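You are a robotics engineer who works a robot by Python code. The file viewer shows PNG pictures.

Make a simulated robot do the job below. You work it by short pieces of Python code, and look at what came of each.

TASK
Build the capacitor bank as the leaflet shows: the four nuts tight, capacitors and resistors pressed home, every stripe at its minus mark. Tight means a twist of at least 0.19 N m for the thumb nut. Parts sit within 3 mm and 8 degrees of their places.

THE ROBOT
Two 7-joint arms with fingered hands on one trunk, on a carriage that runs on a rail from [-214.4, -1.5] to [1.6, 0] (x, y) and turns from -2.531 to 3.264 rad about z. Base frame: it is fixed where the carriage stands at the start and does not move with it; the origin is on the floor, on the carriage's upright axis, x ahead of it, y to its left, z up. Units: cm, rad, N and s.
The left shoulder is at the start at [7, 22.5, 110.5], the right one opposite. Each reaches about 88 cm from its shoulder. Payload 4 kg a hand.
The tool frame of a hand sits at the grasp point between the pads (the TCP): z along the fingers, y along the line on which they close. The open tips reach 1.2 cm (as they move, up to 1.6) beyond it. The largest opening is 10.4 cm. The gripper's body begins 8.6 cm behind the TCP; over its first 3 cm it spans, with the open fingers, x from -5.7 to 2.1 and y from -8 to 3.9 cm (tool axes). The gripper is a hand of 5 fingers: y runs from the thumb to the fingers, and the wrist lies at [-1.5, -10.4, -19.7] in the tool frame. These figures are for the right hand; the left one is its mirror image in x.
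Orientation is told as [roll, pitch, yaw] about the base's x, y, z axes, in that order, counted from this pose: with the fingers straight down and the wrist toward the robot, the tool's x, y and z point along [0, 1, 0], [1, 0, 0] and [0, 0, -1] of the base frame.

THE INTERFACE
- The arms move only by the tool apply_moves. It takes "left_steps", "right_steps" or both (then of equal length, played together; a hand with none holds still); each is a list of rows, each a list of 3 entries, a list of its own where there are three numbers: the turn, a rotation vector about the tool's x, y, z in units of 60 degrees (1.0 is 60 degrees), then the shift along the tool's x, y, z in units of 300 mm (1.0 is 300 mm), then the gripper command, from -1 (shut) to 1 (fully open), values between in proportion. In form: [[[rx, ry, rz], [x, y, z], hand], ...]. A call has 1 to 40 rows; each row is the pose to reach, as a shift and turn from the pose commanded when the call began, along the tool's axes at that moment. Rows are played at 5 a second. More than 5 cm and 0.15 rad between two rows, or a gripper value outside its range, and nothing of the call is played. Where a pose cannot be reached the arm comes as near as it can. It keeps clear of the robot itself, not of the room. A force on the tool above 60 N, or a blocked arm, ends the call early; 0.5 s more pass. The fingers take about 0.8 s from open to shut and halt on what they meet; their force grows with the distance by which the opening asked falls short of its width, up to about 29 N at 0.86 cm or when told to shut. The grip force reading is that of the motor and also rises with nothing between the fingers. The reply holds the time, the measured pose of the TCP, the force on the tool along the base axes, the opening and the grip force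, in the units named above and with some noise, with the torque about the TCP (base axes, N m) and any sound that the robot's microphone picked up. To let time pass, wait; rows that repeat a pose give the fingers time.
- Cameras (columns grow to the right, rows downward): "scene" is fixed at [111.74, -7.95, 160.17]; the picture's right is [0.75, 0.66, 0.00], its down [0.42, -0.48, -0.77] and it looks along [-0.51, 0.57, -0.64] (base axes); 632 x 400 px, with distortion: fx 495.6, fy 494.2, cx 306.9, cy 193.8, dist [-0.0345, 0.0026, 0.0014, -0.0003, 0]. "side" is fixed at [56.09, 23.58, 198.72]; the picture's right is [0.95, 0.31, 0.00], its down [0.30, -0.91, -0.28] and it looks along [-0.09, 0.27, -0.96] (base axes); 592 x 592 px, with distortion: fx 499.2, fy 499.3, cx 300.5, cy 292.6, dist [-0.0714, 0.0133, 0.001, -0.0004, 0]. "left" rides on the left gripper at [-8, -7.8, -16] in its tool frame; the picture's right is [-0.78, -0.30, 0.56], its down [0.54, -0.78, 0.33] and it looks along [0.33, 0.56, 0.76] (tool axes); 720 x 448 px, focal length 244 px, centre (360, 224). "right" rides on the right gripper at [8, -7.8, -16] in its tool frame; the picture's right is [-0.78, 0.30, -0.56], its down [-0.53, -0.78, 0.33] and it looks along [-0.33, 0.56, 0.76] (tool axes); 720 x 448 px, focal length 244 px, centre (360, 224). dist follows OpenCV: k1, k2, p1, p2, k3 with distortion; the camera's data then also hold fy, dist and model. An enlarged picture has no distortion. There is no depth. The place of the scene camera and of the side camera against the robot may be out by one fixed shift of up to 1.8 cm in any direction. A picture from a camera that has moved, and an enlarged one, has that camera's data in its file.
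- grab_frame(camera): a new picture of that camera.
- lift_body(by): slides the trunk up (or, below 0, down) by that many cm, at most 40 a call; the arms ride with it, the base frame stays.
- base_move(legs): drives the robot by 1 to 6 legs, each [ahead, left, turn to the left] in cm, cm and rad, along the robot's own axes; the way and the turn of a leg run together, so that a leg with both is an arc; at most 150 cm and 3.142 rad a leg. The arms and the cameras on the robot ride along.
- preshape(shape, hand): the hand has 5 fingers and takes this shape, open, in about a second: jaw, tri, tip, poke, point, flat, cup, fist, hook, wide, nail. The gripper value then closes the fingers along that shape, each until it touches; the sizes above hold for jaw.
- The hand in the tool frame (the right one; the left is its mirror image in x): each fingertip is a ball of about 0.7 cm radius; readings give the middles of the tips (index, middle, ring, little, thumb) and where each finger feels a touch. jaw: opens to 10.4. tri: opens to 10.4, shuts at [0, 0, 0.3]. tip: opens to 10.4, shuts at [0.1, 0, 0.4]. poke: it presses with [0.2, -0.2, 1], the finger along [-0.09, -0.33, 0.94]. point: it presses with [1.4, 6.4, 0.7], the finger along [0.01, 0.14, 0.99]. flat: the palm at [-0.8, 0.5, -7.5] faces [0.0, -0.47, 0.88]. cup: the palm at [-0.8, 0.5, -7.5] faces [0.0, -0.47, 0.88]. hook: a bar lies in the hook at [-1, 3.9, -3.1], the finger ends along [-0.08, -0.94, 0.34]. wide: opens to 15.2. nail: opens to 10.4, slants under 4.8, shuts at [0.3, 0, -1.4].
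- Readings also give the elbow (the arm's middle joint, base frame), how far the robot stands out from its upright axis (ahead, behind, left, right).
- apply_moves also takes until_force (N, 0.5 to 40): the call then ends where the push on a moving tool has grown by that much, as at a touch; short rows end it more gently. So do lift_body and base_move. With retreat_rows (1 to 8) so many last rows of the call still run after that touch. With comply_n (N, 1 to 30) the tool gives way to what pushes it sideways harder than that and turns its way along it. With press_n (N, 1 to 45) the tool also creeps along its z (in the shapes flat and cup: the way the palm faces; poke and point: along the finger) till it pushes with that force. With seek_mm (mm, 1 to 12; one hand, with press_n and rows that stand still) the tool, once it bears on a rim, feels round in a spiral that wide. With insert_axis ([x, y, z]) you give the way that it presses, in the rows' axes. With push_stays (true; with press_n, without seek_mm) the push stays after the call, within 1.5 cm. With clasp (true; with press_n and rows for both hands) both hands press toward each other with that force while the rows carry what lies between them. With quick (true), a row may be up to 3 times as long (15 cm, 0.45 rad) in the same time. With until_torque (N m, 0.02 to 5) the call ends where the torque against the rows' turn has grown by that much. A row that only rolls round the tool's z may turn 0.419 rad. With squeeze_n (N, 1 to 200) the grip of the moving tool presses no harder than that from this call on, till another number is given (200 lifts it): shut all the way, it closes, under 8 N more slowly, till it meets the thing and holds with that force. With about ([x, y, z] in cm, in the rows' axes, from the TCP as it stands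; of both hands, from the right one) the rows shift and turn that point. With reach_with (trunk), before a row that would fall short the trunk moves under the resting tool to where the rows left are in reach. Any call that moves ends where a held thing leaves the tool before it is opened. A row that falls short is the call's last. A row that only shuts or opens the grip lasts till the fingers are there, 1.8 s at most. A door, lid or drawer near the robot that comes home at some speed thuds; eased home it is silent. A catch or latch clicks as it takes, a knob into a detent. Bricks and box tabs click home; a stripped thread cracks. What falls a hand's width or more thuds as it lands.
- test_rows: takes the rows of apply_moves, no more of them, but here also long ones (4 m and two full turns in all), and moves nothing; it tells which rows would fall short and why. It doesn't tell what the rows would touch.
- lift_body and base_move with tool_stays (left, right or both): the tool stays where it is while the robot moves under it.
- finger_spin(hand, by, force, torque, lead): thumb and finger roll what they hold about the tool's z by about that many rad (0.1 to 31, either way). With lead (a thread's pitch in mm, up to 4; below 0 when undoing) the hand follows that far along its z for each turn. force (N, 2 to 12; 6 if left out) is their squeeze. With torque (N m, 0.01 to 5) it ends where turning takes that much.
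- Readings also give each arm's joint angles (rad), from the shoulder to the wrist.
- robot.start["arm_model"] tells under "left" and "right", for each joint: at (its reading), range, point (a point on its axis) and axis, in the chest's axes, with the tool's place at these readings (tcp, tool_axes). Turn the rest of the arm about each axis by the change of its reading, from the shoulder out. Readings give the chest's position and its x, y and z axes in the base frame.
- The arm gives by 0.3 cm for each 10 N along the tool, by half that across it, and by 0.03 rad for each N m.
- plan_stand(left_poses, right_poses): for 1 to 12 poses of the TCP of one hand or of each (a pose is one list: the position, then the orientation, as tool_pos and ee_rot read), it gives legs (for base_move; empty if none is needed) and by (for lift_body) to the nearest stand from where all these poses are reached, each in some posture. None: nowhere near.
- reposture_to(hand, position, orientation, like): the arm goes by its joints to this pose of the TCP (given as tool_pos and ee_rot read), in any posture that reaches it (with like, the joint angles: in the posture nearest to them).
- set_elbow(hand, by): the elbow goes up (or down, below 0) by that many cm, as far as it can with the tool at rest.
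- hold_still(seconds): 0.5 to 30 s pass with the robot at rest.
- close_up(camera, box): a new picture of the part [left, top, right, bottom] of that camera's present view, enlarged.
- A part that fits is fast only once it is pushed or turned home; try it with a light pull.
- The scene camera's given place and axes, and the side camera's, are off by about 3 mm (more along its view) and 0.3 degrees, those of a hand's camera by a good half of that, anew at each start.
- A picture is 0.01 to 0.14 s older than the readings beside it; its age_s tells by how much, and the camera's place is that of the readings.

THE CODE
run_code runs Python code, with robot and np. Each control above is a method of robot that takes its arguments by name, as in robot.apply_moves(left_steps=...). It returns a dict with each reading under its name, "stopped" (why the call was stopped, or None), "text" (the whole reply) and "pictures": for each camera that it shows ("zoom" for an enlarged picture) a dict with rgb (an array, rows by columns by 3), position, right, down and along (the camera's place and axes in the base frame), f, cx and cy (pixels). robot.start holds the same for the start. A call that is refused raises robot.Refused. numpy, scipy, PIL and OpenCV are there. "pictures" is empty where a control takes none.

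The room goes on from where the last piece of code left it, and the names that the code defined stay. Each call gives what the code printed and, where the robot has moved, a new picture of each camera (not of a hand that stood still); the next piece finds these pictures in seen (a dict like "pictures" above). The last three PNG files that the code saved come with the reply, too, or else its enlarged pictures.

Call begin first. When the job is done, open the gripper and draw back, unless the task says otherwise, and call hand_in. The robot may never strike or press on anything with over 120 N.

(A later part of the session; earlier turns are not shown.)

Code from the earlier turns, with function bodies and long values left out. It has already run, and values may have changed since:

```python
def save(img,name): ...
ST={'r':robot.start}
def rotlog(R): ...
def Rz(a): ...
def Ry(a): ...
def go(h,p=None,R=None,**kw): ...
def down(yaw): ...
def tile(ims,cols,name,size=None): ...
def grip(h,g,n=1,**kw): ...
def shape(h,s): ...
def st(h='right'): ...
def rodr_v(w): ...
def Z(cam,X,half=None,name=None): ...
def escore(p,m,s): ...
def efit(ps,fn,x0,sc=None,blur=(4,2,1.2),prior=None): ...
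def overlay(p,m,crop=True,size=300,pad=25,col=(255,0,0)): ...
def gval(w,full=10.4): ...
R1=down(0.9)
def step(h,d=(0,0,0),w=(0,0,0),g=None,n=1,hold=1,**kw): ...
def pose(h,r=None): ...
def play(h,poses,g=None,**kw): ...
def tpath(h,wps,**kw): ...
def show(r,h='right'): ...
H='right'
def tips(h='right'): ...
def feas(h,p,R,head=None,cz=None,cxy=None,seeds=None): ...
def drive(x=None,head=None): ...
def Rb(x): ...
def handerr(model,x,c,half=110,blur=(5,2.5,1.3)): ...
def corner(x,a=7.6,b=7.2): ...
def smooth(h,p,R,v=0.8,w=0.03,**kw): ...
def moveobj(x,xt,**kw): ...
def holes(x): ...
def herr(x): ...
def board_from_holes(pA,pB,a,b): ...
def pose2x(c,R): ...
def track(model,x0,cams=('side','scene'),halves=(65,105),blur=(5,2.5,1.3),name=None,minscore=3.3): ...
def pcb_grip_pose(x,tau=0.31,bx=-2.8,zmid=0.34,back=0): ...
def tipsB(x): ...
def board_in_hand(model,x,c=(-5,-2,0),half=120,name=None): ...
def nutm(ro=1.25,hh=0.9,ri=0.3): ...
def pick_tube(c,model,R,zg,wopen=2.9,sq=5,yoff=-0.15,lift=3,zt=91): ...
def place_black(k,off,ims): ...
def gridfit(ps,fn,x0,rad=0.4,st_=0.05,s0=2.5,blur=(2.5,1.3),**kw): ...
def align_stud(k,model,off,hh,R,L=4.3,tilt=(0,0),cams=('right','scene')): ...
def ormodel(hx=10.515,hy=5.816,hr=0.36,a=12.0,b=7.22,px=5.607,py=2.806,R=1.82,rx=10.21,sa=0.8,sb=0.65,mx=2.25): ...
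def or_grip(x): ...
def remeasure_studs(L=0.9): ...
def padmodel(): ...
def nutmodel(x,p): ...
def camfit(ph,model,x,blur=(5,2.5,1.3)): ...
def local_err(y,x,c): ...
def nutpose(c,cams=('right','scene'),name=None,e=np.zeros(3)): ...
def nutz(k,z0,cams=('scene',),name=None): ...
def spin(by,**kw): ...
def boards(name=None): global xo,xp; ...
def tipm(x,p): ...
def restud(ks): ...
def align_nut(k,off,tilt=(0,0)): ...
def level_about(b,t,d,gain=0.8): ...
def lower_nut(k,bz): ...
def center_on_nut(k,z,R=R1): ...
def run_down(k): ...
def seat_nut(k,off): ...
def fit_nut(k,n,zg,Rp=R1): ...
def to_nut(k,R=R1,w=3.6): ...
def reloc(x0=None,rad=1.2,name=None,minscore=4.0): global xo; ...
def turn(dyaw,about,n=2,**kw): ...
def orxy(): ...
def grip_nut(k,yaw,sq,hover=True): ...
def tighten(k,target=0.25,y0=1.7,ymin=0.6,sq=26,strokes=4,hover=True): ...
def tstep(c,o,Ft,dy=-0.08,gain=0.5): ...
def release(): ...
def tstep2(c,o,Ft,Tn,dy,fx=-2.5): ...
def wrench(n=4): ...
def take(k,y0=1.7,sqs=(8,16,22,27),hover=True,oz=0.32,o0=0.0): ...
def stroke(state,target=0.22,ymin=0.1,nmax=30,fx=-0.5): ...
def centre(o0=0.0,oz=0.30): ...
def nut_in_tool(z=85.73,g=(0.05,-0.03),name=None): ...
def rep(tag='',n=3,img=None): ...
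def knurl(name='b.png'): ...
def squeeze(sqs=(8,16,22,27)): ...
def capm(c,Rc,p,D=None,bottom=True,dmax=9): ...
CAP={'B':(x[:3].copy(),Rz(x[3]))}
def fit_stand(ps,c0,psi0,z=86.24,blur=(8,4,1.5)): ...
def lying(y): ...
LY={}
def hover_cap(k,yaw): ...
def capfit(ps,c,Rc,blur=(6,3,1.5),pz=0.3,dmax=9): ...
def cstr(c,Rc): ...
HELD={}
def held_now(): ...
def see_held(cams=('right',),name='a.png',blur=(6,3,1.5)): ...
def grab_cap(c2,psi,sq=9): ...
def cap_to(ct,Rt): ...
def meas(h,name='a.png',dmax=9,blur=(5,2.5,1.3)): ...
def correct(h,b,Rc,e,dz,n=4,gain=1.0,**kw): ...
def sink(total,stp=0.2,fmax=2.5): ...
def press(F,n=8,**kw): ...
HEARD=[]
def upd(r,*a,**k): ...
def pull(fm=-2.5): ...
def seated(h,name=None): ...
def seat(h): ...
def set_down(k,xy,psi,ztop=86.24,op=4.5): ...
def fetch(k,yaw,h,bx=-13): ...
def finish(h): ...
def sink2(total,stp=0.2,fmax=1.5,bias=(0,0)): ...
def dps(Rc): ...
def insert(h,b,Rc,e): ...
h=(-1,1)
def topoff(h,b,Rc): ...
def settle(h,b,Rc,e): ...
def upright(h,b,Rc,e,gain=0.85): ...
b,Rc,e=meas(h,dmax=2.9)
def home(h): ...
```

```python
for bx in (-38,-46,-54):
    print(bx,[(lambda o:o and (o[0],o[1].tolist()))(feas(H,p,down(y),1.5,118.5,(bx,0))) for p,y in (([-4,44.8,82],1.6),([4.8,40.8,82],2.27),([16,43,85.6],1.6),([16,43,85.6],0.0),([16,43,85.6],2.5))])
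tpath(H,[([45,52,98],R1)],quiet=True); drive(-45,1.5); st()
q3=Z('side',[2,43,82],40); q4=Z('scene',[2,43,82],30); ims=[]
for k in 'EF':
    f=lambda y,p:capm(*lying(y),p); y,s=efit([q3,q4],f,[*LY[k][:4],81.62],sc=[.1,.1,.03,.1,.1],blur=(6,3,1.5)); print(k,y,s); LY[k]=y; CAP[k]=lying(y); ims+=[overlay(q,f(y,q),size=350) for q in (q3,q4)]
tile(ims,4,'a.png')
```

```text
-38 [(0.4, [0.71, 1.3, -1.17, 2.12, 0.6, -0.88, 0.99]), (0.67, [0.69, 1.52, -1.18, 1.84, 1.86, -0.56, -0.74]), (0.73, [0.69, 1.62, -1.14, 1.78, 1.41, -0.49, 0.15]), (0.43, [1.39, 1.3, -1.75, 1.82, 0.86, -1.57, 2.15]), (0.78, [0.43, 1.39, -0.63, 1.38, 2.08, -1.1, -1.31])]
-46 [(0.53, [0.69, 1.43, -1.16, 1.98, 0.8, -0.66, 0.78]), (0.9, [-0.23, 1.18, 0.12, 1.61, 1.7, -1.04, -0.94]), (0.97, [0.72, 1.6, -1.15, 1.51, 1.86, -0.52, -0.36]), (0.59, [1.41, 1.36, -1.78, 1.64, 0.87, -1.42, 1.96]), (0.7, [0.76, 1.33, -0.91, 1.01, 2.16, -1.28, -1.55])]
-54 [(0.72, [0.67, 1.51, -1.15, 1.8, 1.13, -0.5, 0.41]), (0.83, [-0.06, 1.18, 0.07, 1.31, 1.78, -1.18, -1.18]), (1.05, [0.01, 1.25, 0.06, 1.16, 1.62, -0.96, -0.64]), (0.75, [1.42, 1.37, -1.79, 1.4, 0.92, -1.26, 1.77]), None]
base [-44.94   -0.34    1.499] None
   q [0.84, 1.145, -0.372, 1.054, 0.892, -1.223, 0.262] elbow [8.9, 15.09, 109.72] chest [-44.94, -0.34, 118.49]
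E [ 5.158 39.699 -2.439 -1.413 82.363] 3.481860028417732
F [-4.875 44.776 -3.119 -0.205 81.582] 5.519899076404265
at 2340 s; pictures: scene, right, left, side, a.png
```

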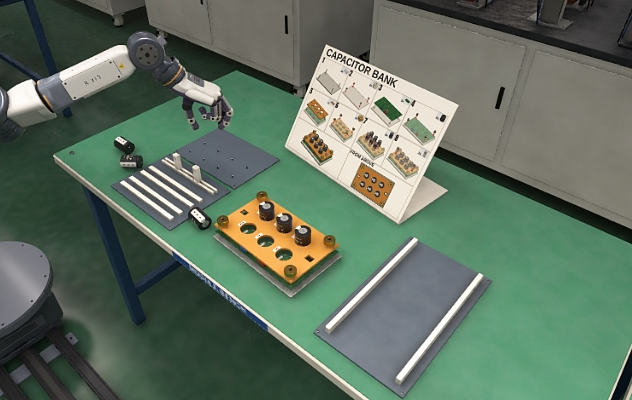

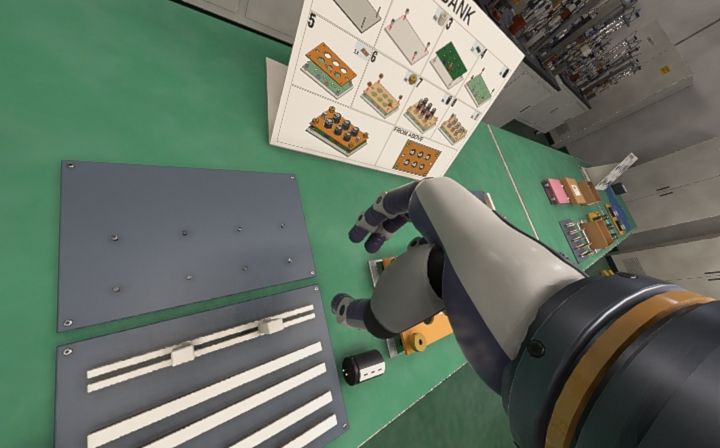

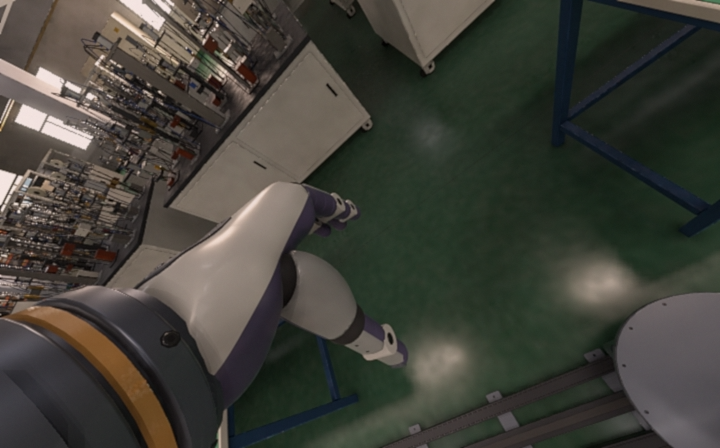

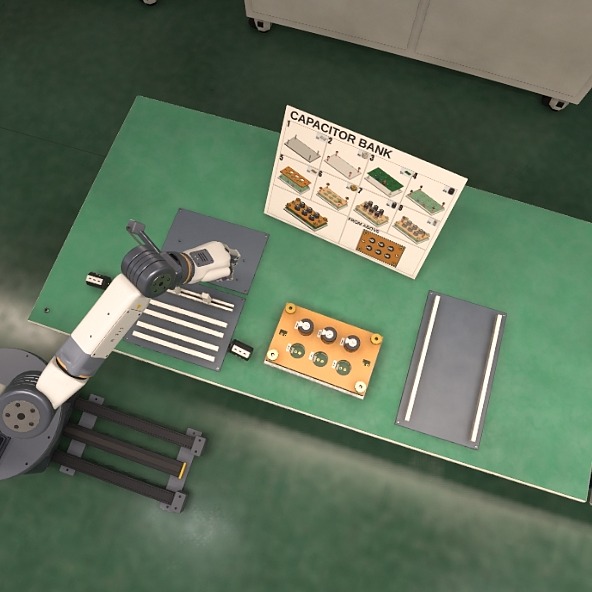

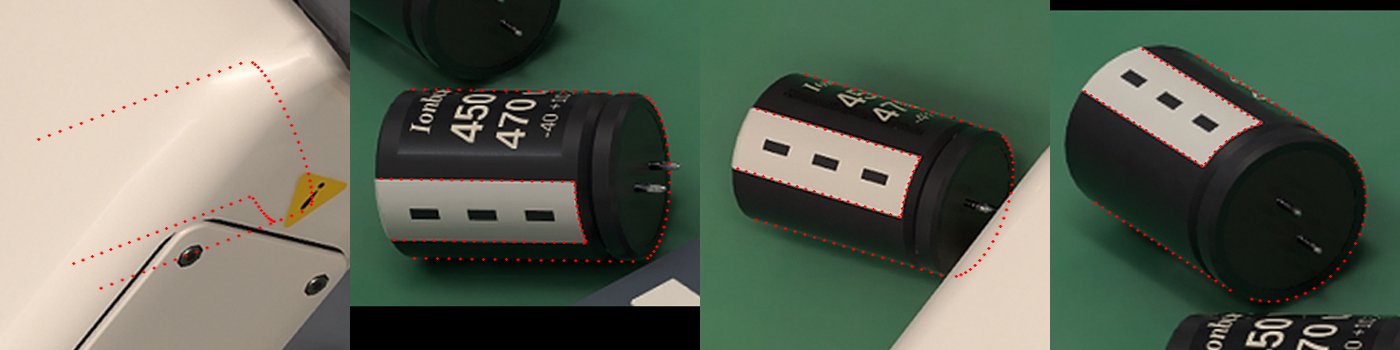

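```python
f=lambda y,p:capm(*lying([*y,81.58]),p); y,s=efit([q4],f,[4.1,40.23,-2.441,-1.417],sc=[.1,.1,.03,.1],blur=(6,3,1.5)); LY['E']=np.r_[y,81.58]; print(LY['E'],s)
shape(H,'tip'); grip(H,gval(4.9),n=5)
def see_lying(k,blur=(8,4,1.5),name='a.png'):
    wrench(1); c,Rc=lying(LY[k]); ph=Z('right',c-Rc[:,2]*2.3,75)
    f=lambda y,p:capm(*lying([*y,81.58]),p); y,s=efit([ph],f,LY[k][:4],sc=[.1,.1,.03,.1],blur=blur); print(k,'seen',(y-LY[k][:4]).round(3),round(s,2))
    if name: save(overlay(ph,f(y,ph),size=450,pad=60),name)
    return np.r_[y,81.58],s
def lying_grip(y,R,d=1.0):
    c,Rc=lying(y); return c-Rc[:,2]*d+[0,0,-0.05]-R@[0.02,0,0.35]
k='F'; R=down(LY[k][2]-np.pi/2+2*np.pi); t=lying_grip(LY[k],R)
r=tpath(H,[([15,46,96],down(1.3)),([t[0],t[1],92],R),(t+[0,0,3.6],R)],quiet=True); st()
y,s=see_lying(k)
```

```text
[ 4.118 40.21  -2.444 -1.416 81.58 ] 5.452060238331554
   q [0.08, 1.312, -0.344, 2.04, 0.887, -0.899, 0.586] elbow [10.86, 5.02, 109.3] chest [-45.07, -0.35, 118.51]
F seen [ 0.089 -0.048  0.004  0.005] 4.24
at 2347 s; pictures: scene, right, side, a.png
```

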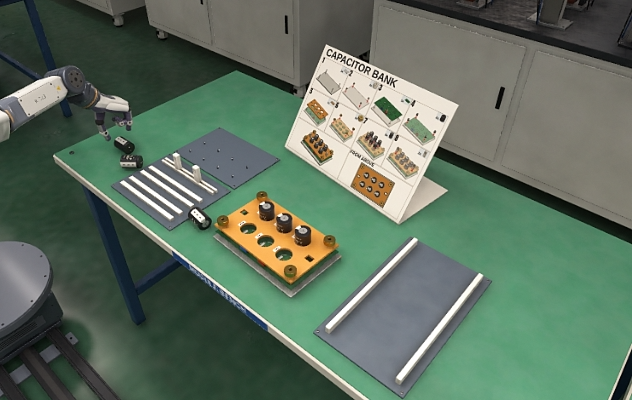

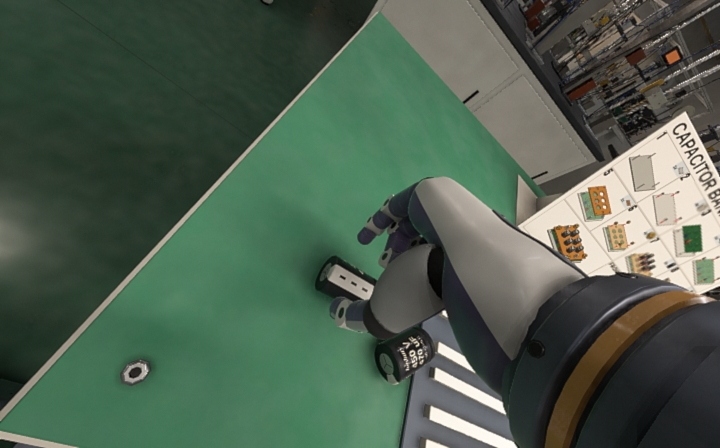

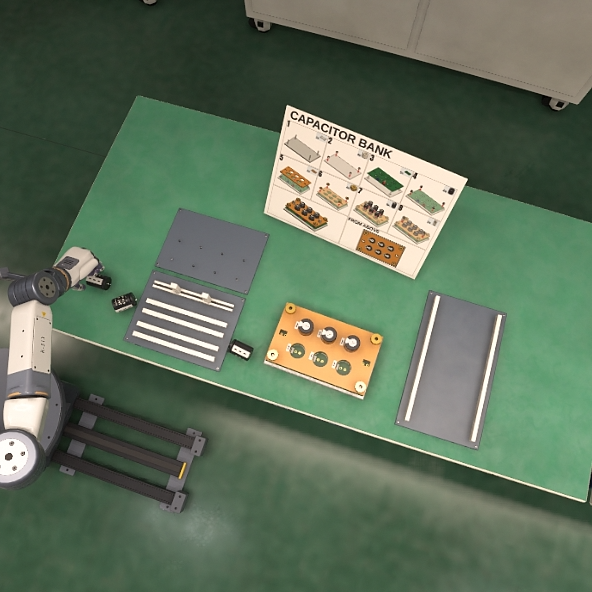

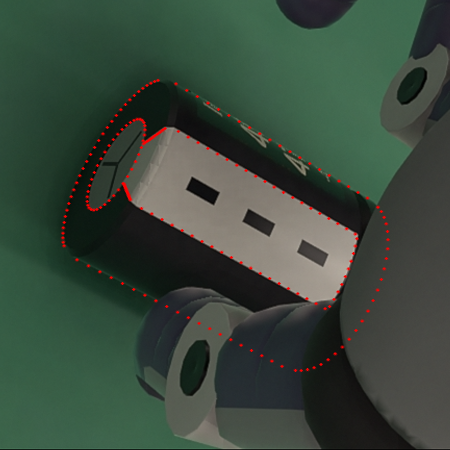

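```python
def pinch_lying(k,y,R,sq=5):
    r=go(H,lying_grip(y,R),R,step=0.4,quiet=True,until_force=2); assert not r['stopped']
    for i in range(3):
        y,s=see_lying(k,blur=(5,2.5,1.3),name=None); d=lying_grip(y,pose(H)[1])-pose(H)[0]; print('   d',d.round(2))
        if np.abs(d).max()<0.1: break
        step(H,d*0.75,hold=2)
    r=grip(H,-1,n=6,squeeze_n=sq); show(r); c,Rc=lying(y); p,R=pose(H); HELD['o']=R.T@(c-p); HELD['R']=R.T@Rc; HELD['a0']=Rc[:,2].copy(); HELD['R0']=HELD['R'].copy(); HELD['o0']=HELD['o'].copy()
def see_pivot(cams=('right','scene'),name='a.png'):
    "scan the swing about the pinch axis, then fit freely"
    wrench(1); p,R=pose(H); pv=np.array([0.02,0,0.35]); ps=[Z(k,p+R@[0,0,1.6],85 if k=='right' else 30) for k in cams]; best=[]
    for th in np.arange(-2.0,2.01,0.05):
        Q=Ry(th); c=p+R@(pv+Q@(HELD['o0']-pv)); Rc=R@Q@HELD['R0']
        if Rc[2,2]>-0.15: best.append((sum(escore(q,capm(c,Rc,q),4) for q in ps),th,c,Rc))
    s0,th,c,Rc=max(best,key=lambda o:o[0]); c,Rc,s,ims=capfit(ps,c,Rc,blur=(4,2,1.3))
    HELD['o']=R.T@(c-p); HELD['R']=R.T@Rc; print('swing %.2f'%th,'elev %.2f'%np.arcsin(Rc[2,2]),cstr(c,Rc),'in tool',HELD['o'].round(2),round(s,2)); tile(ims,len(ims),name); return c,Rc,s
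pinch_lying(k,y,R); a0=HELD['a0']
r=step(H,[0,0,1.5]-0.28*a0,n=6,hold=2); show(r); c,Rc,s=see_pivot()
```

```text
F seen [ 0.111 -0.063 -0.001  0.   ] 3.26
   d [ 0.04  0.01 -0.01]
t=2351.9 right p=[-3.8  44.7  81.91] rpy=[-0.003 -0.002  1.591] F=[0.2, 0.07, -0.02] T=[0.02, -0.03, 0.0] w=3.2 gf=4.9
   right_touch: [[-0.02, 1.8, 0.42], -, -, -, [0.0, -1.64, 0.2]]
t=2353.6 right p=[-3.49 44.77 83.45] rpy=[-0.001 -0.002  1.591] F=[0.15, -0.08, -0.58] T=[0.0, 0.02, -0.01] w=3.2 gf=4.8
   right_touch: [[0.03, 1.8, 0.35], -, -, -, [-0.04, -1.77, 0.32]]
swing 0.10 elev 0.09 top [-4.43 44.87 83.22] tilt [-0.996 -0.022] psi -1.116 in tool [0.93 0.12 0.23] 3.9
at 2354 s; pictures: scene, right, side, a.png
```

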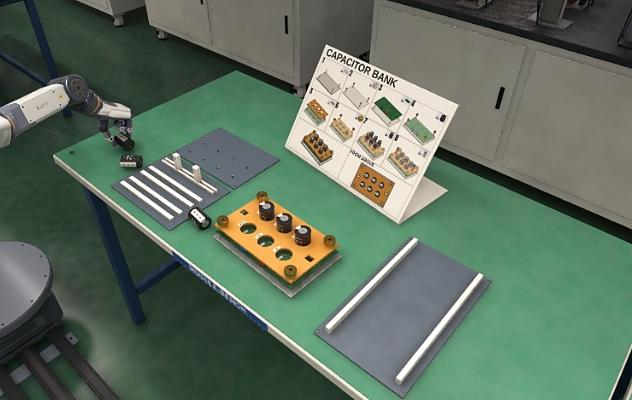

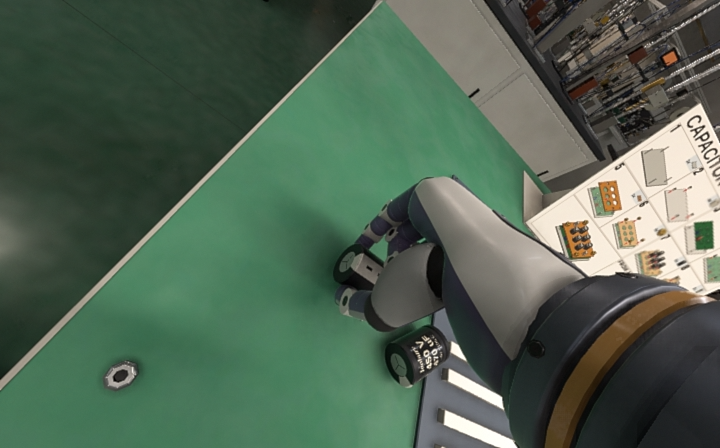

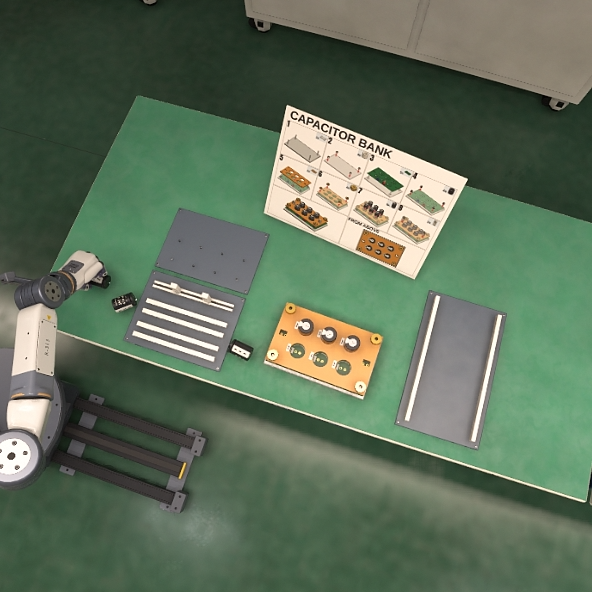

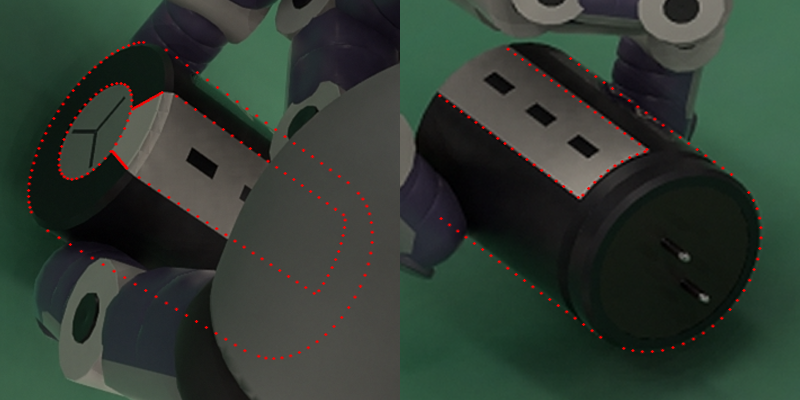

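```python
for q in (3.5,2.5,1.8):
    r=grip(H,-1,n=8,squeeze_n=q); show(r); c,Rc,s=see_pivot()
    if Rc[2,2]>0.25: break
```

```text
t=2356.0 right p=[-3.5  44.77 83.43] rpy=[-0.001 -0.002  1.591] F=[0.06, -0.04, -0.52] T=[0.02, -0.02, -0.03] w=3.38 gf=3.8
   right_touch: [[-0.05, 1.8, 0.32], -, -, -, [0.0, -1.69, 0.25]]
swing 0.15 elev 0.15 top [-4.43 44.89 83.29] tilt [-0.989 -0.011] psi -0.897 in tool [0.93 0.14 0.16] 4.01
t=2358.2 right p=[-3.5  44.77 83.43] rpy=[-0.001 -0.002  1.591] F=[-0.07, -0.01, -0.65] T=[-0.04, -0.03, -0.01] w=3.34 gf=2.5
   right_touch: [[0.08, 1.74, 0.4], -, -, -, [0.0, -1.74, 0.3]]
swing 0.40 elev 0.41 top [-4.31 44.87 83.46] tilt [-0.918 -0.025] psi -0.406 in tool [ 0.81  0.12 -0.02] 4.14
at 2359 s; pictures: scene, side, a.png
```

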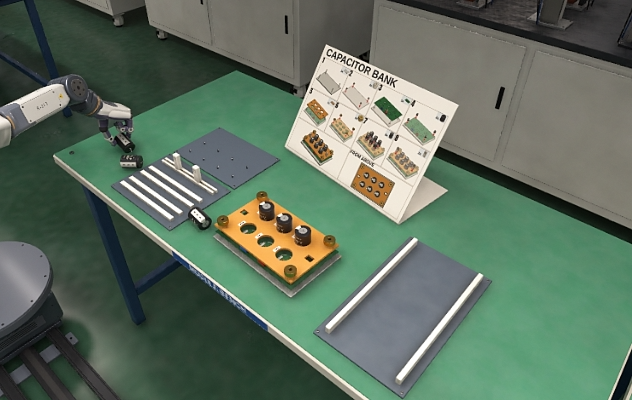

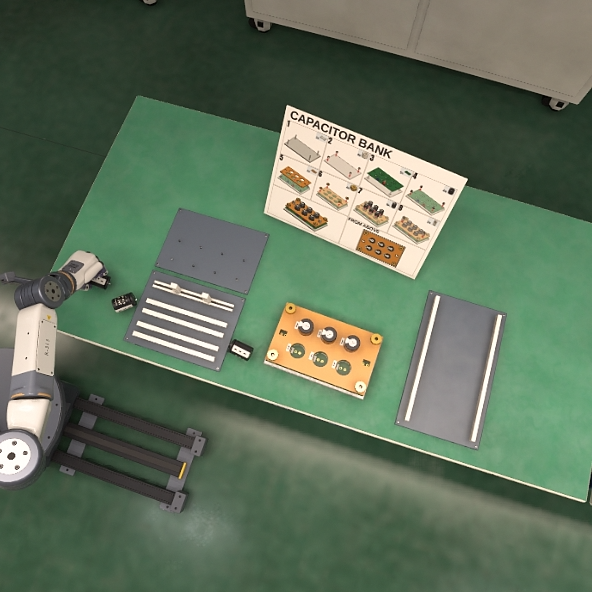

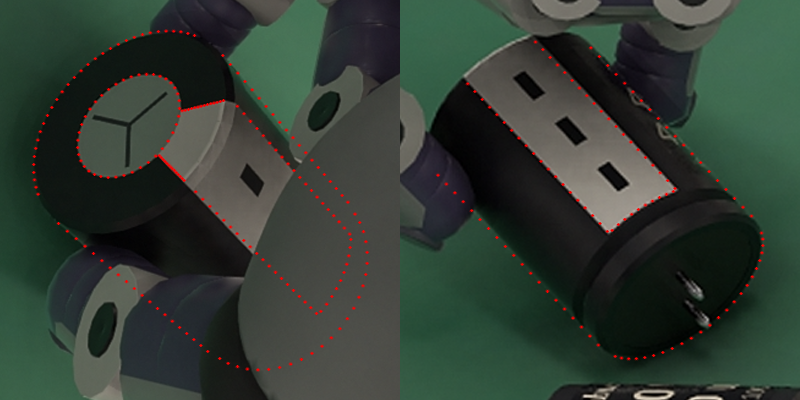

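```python
def arc(th0,th1,L=4.1,n=6):
    pos=lambda t:(L*np.cos(t)-1.755*np.sin(t))*HELD['a0']+[0,0,L*np.sin(t)+1.755*np.cos(t)]
    p,R=pose(H); r=play(H,[(p+pos(t)-pos(th0),R) for t in list(np.linspace(th0,th1,n+1)[1:])+[th1,th1]]); show(r); return r
arc(0.41,0.75); c,Rc,s=see_pivot(); th=np.arcsin(Rc[2,2])
if th>0.65: arc(0.75,1.08); c,Rc,s=see_pivot()
```

```text
t=2360.4 right p=[-2.38 44.81 84.16] rpy=[-0.001  0.     1.591] F=[-0.07, -0.15, -0.35] T=[0.0, 0.05, 0.01] w=3.34 gf=2.4
   right_touch: [[0.07, 1.81, 0.4], -, -, -, [-0.02, -1.71, 0.3]]
swing 0.50 elev 0.49 top [-3.09 44.91 84.3 ] tilt [-0.884 -0.02 ] psi -0.349 in tool [ 0.78  0.12 -0.08] 4.1
at 2361 s; pictures: scene, right, side, a.png
```

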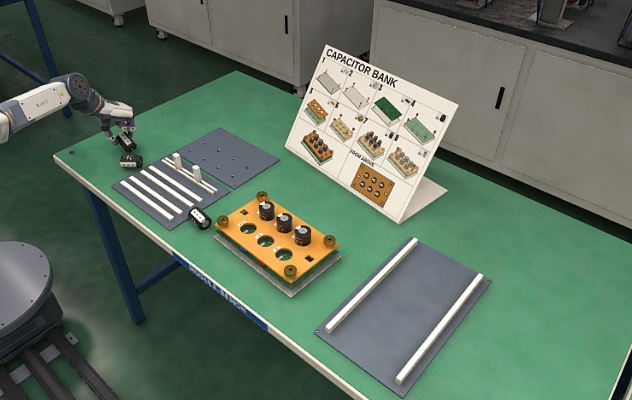

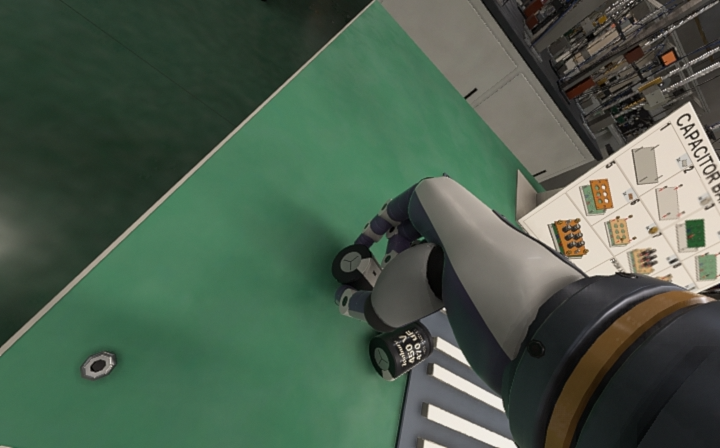

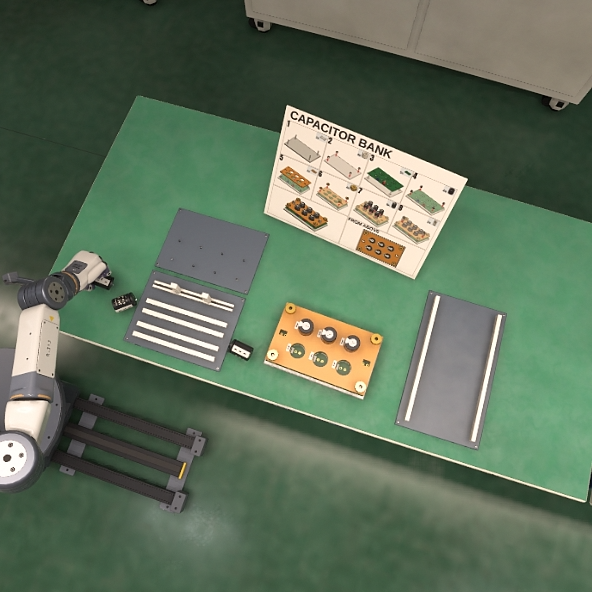

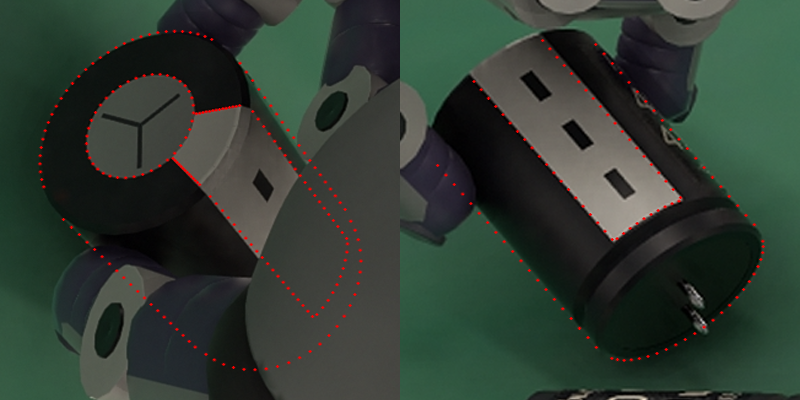

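```python
r=grip(H,-1,n=10,squeeze_n=1.8); show(r); c,Rc,s=see_pivot()
if Rc[2,2]>0.6 and np.linalg.norm(HELD['o'][[0,2]]-[0.02,0.35])>0.7:
    r=step(H,[0,0,0.6],n=4,hold=8); show(r); c,Rc,s=see_pivot()
```

```text
t=2363.0 right p=[-2.38 44.81 84.18] rpy=[-0.001 -0.002  1.591] F=[-0.02, -0.12, -0.6] T=[-0.01, -0.01, -0.01] w=3.08 gf=2.0
   right_touch: [[-0.02, 1.8, 0.37], -, -, -, [-0.05, -1.65, 0.33]]
swing 0.75 elev 0.70 top [-2.96 44.91 84.37] tilt [-0.764  0.002] psi -0.249 in tool [ 0.62  0.12 -0.16] 4.1
t=2366.0 right p=[-2.18 44.84 84.82] rpy=[-0.001 -0.002  1.591] F=[-0.04, -0.03, -0.57] T=[0.0, -0.01, -0.01] w=3.06 gf=1.4
   right_touch: [[0.02, 1.73, 0.4], -, -, -, [0.01, -1.67, 0.32]]
swing 1.10 elev 1.13 top [-2.52 44.91 85.18] tilt [-0.426  0.003] psi -0.170 in tool [ 0.33  0.08 -0.36] 4.43
at 2367 s; pictures: scene, right, side, a.png
```

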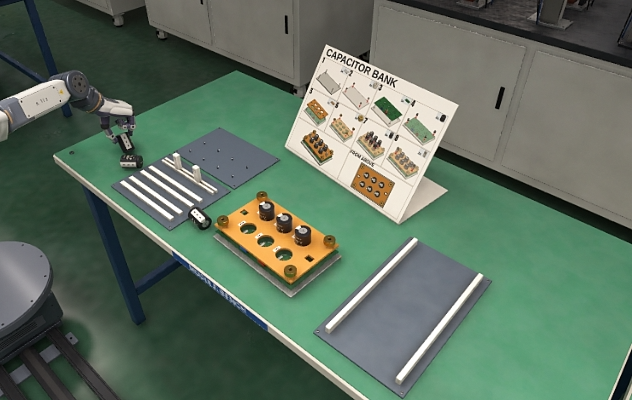

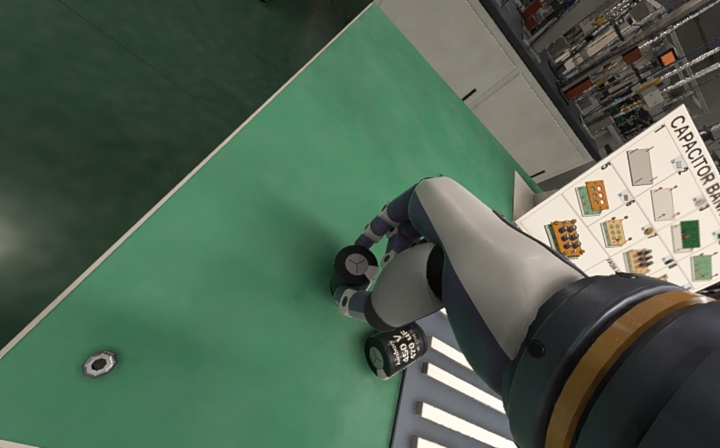

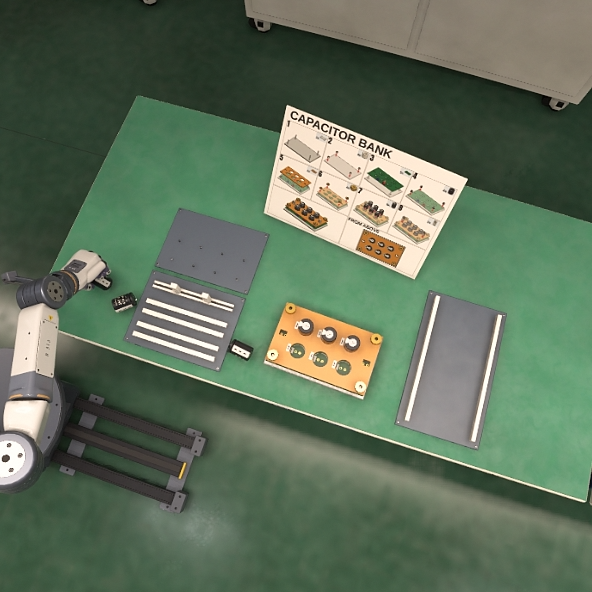

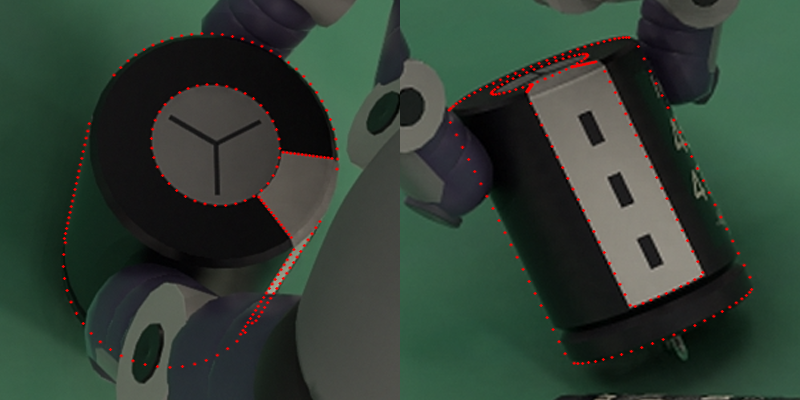

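```python
r=grip(H,-1,n=4,squeeze_n=7); show(r)
r=step(H,[0,0,5.5],n=8,hold=2); c,Rc,s=see_held(('right','scene'),name=None)
def vert(Rc): return Rz(np.arctan2(*(rodr_v(np.cross(Rc[:,2],[0,0,1])/np.linalg.norm(np.cross(Rc[:,2],[0,0,1]))*np.arccos(Rc[2,2]))@Rc)[[1,0],0]))
Rv=vert(Rc); psi0=np.arctan2(Rv[1,0],Rv[0,0]); print(psi0)
r=tpath(H,[cap_to(c+[0,0,0.5],Rv)],quiet=True,astep=0.06); c,Rc,s=see_held(('right','scene')); st()
for x_ in (16,22):
  for dp in (0,-0.6,-1.0,-1.3,-1.6):
    o=feas(H,*cap_to(np.array([x_,36.95,86.24]),Rz(psi0+dp)),1.5,118.5,(-45,0)); print(x_,dp,o)
```

```text
t=2367.7 right p=[-2.18 44.84 84.82] rpy=[-0.001 -0.002  1.591] F=[0.13, -0.46, -0.26] T=[-0.01, 0.0, 0.0] w=2.91 gf=6.5
   right_touch: [[0.05, 1.79, 0.4], -, -, -, [0.06, -1.73, 0.31]]
held top [-2.6  44.93 90.57] tilt [-0.413  0.005] psi -0.169 in tool [ 0.31  0.09 -0.34] 4.58
-0.15569256718835173
held top [-2.64 44.97 91.07] tilt [-0.033 -0.007] psi -0.155 in tool [ 0.29  0.14 -0.25] 4.56
   q [-0.012, 1.604, -0.335, 1.861, 1.902, -0.517, 0.066] elbow [11.88, 4.3, 119.27] chest [-45.05, -0.33, 118.51]
16 0 (0.66, array([-0.49,  1.21,  0.46,  1.3 ,  2.02, -1.1 , -0.59]), array([ 10.,  -1., 108.]))
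16 -0.6 (0.74, array([ 1.2 ,  1.82, -1.79,  1.69,  2.07, -0.24,  0.1 ]), array([ 11.,  -3., 120.]))
16 -1.0 (0.62, array([ 0.98,  1.84, -1.63,  1.9 ,  0.48, -0.37,  2.02]), array([ 11.,  -3., 122.]))
16 -1.3 (0.52, array([ 0.83,  1.8 , -1.49,  1.99,  0.37, -0.71,  2.39]), array([ 11.,  -1., 122.]))
16 -1.6 (0.48, array([ 1.37,  1.72, -1.92,  2.04,  0.45, -1.08,  2.48]), array([ 12.,  -0., 118.]))
22 0 (0.76, array([-0.14,  1.27,  0.16,  0.96,  2.1 , -1.22, -0.78]), array([ 10.,   4., 109.]))
22 -0.6 (0.61, array([-0.41,  1.95, -0.74,  1.45,  0.98,  0.46,  1.61]), array([ 10.,   9., 128.]))
22 -1.0 (0.76, array([ 0.87,  1.81, -1.54,  1.69,  0.81, -0.21,  1.7 ]), array([ 11.,  -2., 123.]))
22 -1.3 (0.71, array([ 0.82,  1.8 , -1.48,  1.81,  0.49, -0.54,  2.25]), array([ 11.,  -1., 122.]))
22 -1.6 (0.65, array([-0.45,  0.87,  0.55,  1.87,  0.36, -1.24,  1.62]), array([ 4., -4., 99.]))
at 2372 s; pictures: scene, right, side, a.png
```

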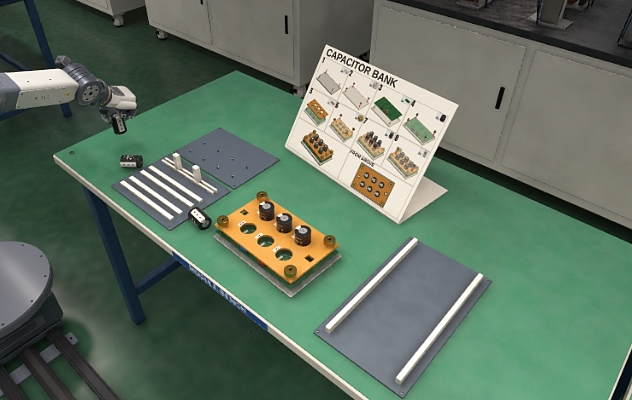

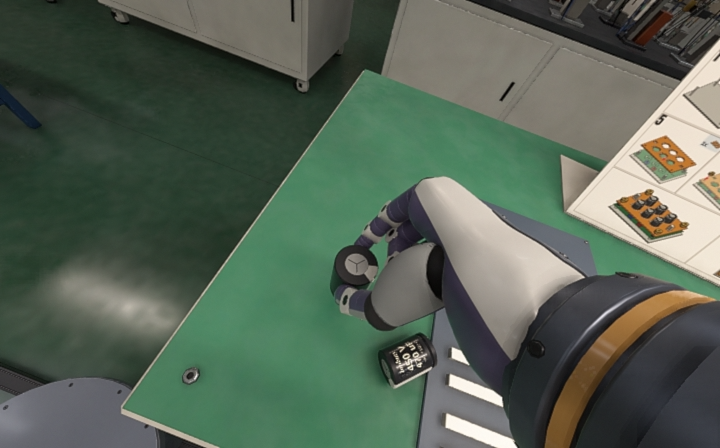

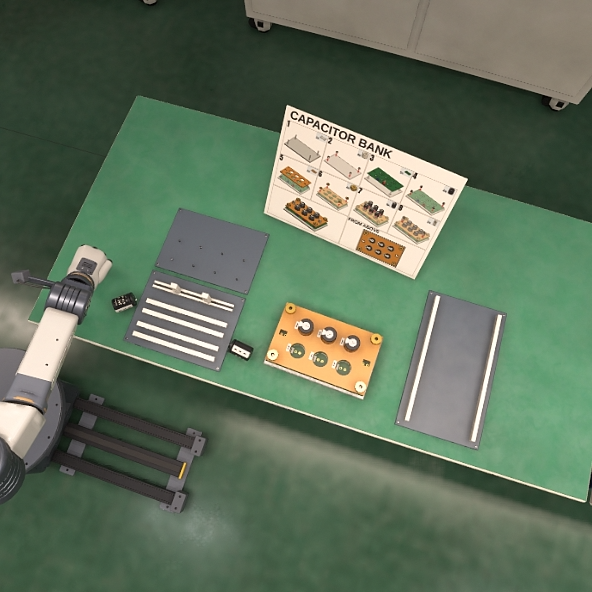

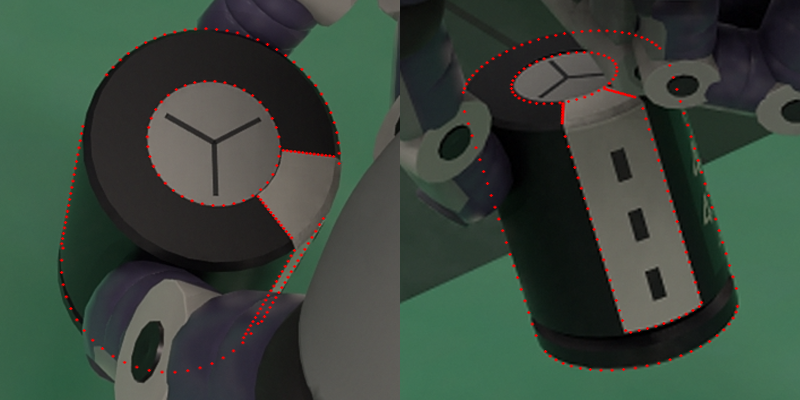

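```python
def set_down(k,xy,psi,ztop=86.24,op=4.5,cams=('right',)):
    r=tpath(H,[cap_to(np.r_[xy,ztop+1.1],Rz(psi))],quiet=True,astep=0.08,step=1.0); assert not r['stopped']
    c,Rc,s=see_held(cams,name=None); r=tpath(H,[cap_to(np.r_[xy,ztop+0.45],Rz(psi))],quiet=True,step=0.4)
    F=sink(1.2,stp=0.15,fmax=0.4); c,Rc,s=see_held(cams,name='a.png')
    assert F[2]>0.3 and abs(c[2]-ztop)<0.3 and np.linalg.norm(Rc[:2,2])<0.12
    grip(H,gval(op),n=6); step(H,[0,0,3.0],n=6)
    ph=Z('right',c-[0,0,1.5],70); c2,ps_,s,im=fit_stand([ph],c,np.arctan2(Rc[1,0],Rc[0,0])); CAP[k]=(c2,Rz(ps_)); print(k,'stands at',c2.round(2),round(ps_,3),round(s,1)); return im
r=tpath(H,[cap_to(np.array([16,36.95,91.3]),Rz(psi0))],quiet=True,step=1.5); st(); c,Rc,s=see_held(('right','scene'),name=None)
im=set_down('F',[16,36.95],psi0,cams=('right','scene')); tile(im,1,'b.png')
```

```text
q [0.443, 1.735, -0.991, 1.353, 2.773, -0.85, -0.885] elbow [11.3, 2.05, 122.46] chest [-45.07, -0.33, 118.53]
held top [16.02 36.94 91.32] tilt [ 0.037 -0.018] psi -0.148 in tool [ 0.26  0.15 -0.22] 4.07
held top [15.95 36.94 87.34] tilt [-0.023  0.032] psi -0.187 in tool [ 0.31  0.16 -0.21] 4.35
   z 86.18 F [-0.2 -0.2 -1.2] 
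   z 86.18 F [-0.   0.2 -0.5] 
   z 85.93 F [-0.   0.2 -0.7] 
   z 85.92 F [0.4 0.1 0.8] 
held top [16.06 37.07 86.29] tilt [-0.032  0.023] psi -0.157 in tool [ 0.31  0.14 -0.27] 3.69
F stands at [16.   36.9  86.24] -0.137 4.4
at 2384 s; pictures: scene, right, side, a.png, b.png
```

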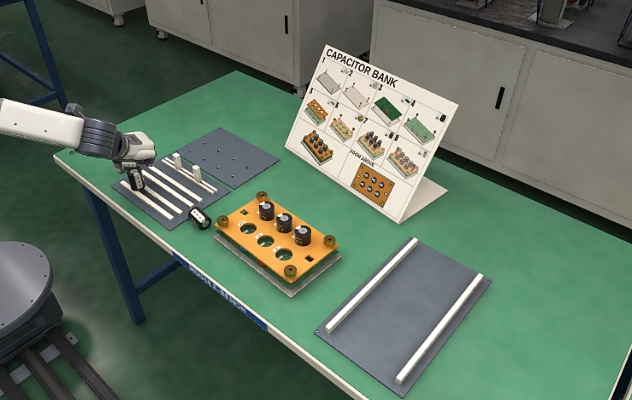

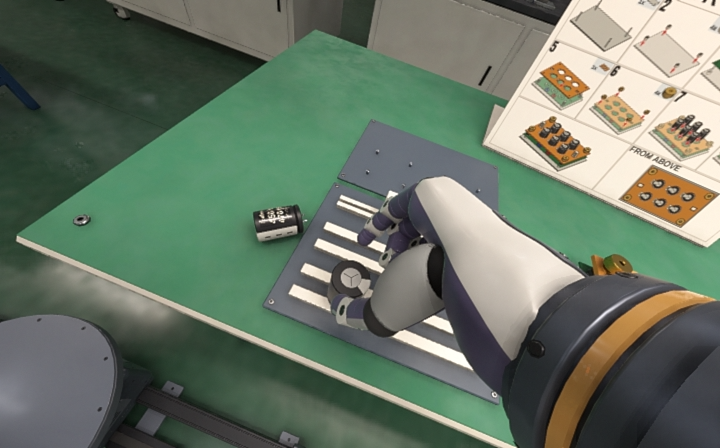

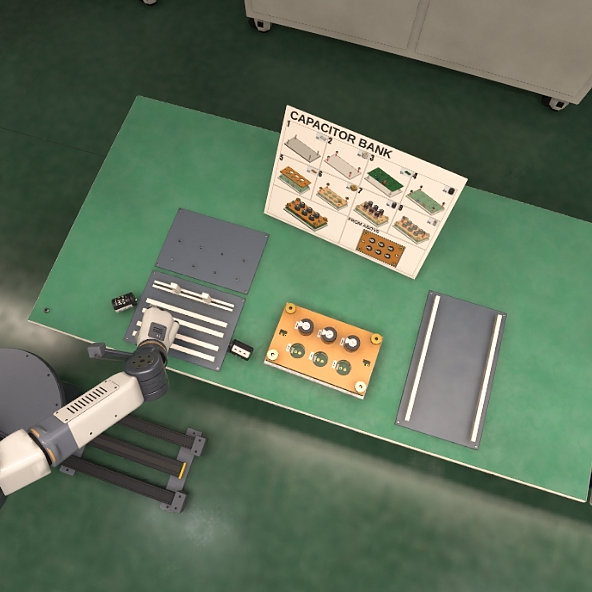

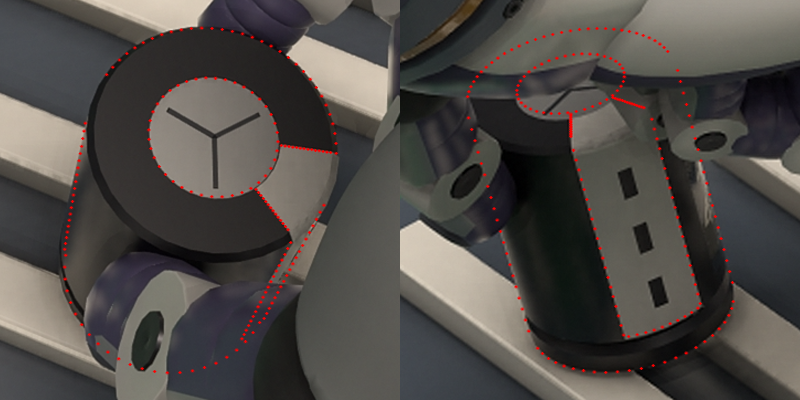

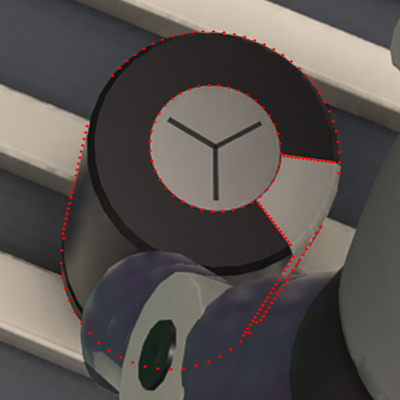

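```python
step(H,[0,0,4],n=4); grip(H,gval(4.9),n=3)
def lying_grip(y,R,d=1.15):
    c,Rc=lying(y); return c-Rc[:,2]*d+[0,0,-0.05]-R@[0.02,0,0.35]
def depth(): return -(HELD['R'][:,2]@(np.array([0.02,0,0.35])-HELD['o']))
def swing_up(goal=1.05):
    a0=HELD['a0']; step(H,[0,0,1.2]-0.3*a0,n=5,hold=1); r=grip(H,-1,n=10,squeeze_n=1.8)
    for i in range(8):
        c,Rc,s=see_pivot(); th=np.arcsin(Rc[2,2]); b=c-Rc[:,2]*4.98; clear=min(b[2]-1.755*np.cos(th),b[2]-0.6*np.sin(th)-0.5*np.cos(th))-79.83
        print('   pinch depth %.2f clearance %.2f force %.1f'%(depth(),clear,ST['r']['right_finger_force']))
        if th>goal or depth()<0.65 or s<3: break
        dz=max(0,0.75-clear); step(H,[0,0,dz]-0.3*dz*a0,n=4,hold=8)
    r=grip(H,-1,n=4,squeeze_n=7); show(r); return th
k='E'; R=down(LY[k][2]-np.pi/2+2*np.pi); t=lying_grip(LY[k],R)
r=tpath(H,[([10,40,94],down(1.7)),([t[0],t[1],92],R),(t+[0,0,3.6],R)],quiet=True); st()
y,s=see_lying(k); assert s>3.3 and np.abs(y-LY[k])[:2].max()<0.4
pinch_lying(k,y,R,sq=4); th=swing_up()
```

```text
q [0.349, 1.576, -0.75, 1.667, 2.131, -0.726, -1.035] elbow [11.91, 4.32, 117.86] chest [-45.17, -0.35, 118.31]
E seen [ 0.101 -0.067  0.     0.   ] 4.13
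E seen [ 0.026  0.007 -0.007 -0.003] 3.71
   d [0.02 0.03 0.04]
t=2395.5 right p=[ 4.95 40.97 81.81] rpy=[-0.005 -0.001  2.27 ] F=[0.0, 0.08, 0.01] T=[-0.02, -0.03, 0.02] w=2.98 gf=3.2
   right_touch: [[0.03, 1.73, 0.38], -, -, -, [-0.04, -1.84, 0.28]]
swing 0.15 elev 0.13 top [ 4.45 40.42 82.92] tilt [-0.763 -0.634] psi -0.852 in tool [1.07 0.06 0.14] 3.87
   pinch depth 1.07 clearance 0.72 force 1.3
swing 0.10 elev 0.12 top [ 4.46 40.4  82.96] tilt [-0.76  -0.638] psi -0.848 in tool [1.08 0.04 0.11] 3.65
   pinch depth 1.08 clearance 0.79 force 2.6
swing 0.10 elev 0.12 top [ 4.45 40.4  82.96] tilt [-0.76  -0.638] psi -0.848 in tool [1.07 0.05 0.11] 3.7
   pinch depth 1.08 clearance 0.79 force 1.8
swing 0.10 elev 0.12 top [ 4.45 40.4  82.97] tilt [-0.76  -0.638] psi -0.848 in tool [1.07 0.05 0.12] 3.71
   pinch depth 1.07 clearance 0.78 force 1.9
swing 0.10 elev 0.12 top [ 4.45 40.4  82.97] tilt [-0.76  -0.638] psi -0.848 in tool [1.07 0.05 0.12] 3.72
   pinch depth 1.07 clearance 0.78 force 2.1
swing 0.10 elev 0.13 top [ 4.45 40.41 82.97] tilt [-0.76  -0.638] psi -0.848 in tool [1.07 0.05 0.12] 3.74
   pinch depth 1.07 clearance 0.78 force 1.2
swing 0.10 elev 0.13 top [ 4.45 40.41 82.97] tilt [-0.76  -0.638] psi -0.848 in tool [1.07 0.05 0.12] 3.75
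   pinch depth 1.07 clearance 0.78 force 2.0
swing 0.10 elev 0.13 top [ 4.45 40.41 82.97] tilt [-0.76  -0.637] psi -0.848 in tool [1.07 0.05 0.12] 3.75
   pinch depth 1.07 clearance 0.77 force 1.5
t=2424.0 right p=[ 5.3  41.06 83.11] rpy=[-0.003 -0.001  2.27 ] F=[0.03, -0.11, -0.64] T=[-0.04, -0.01, 0.01] w=2.72 gf=6.6
   right_touch: [[-0.12, 1.71, 0.48], -, -, -, [-0.07, -1.78, 0.27]]
at 2424 s; pictures: scene, right, side, a.png
```

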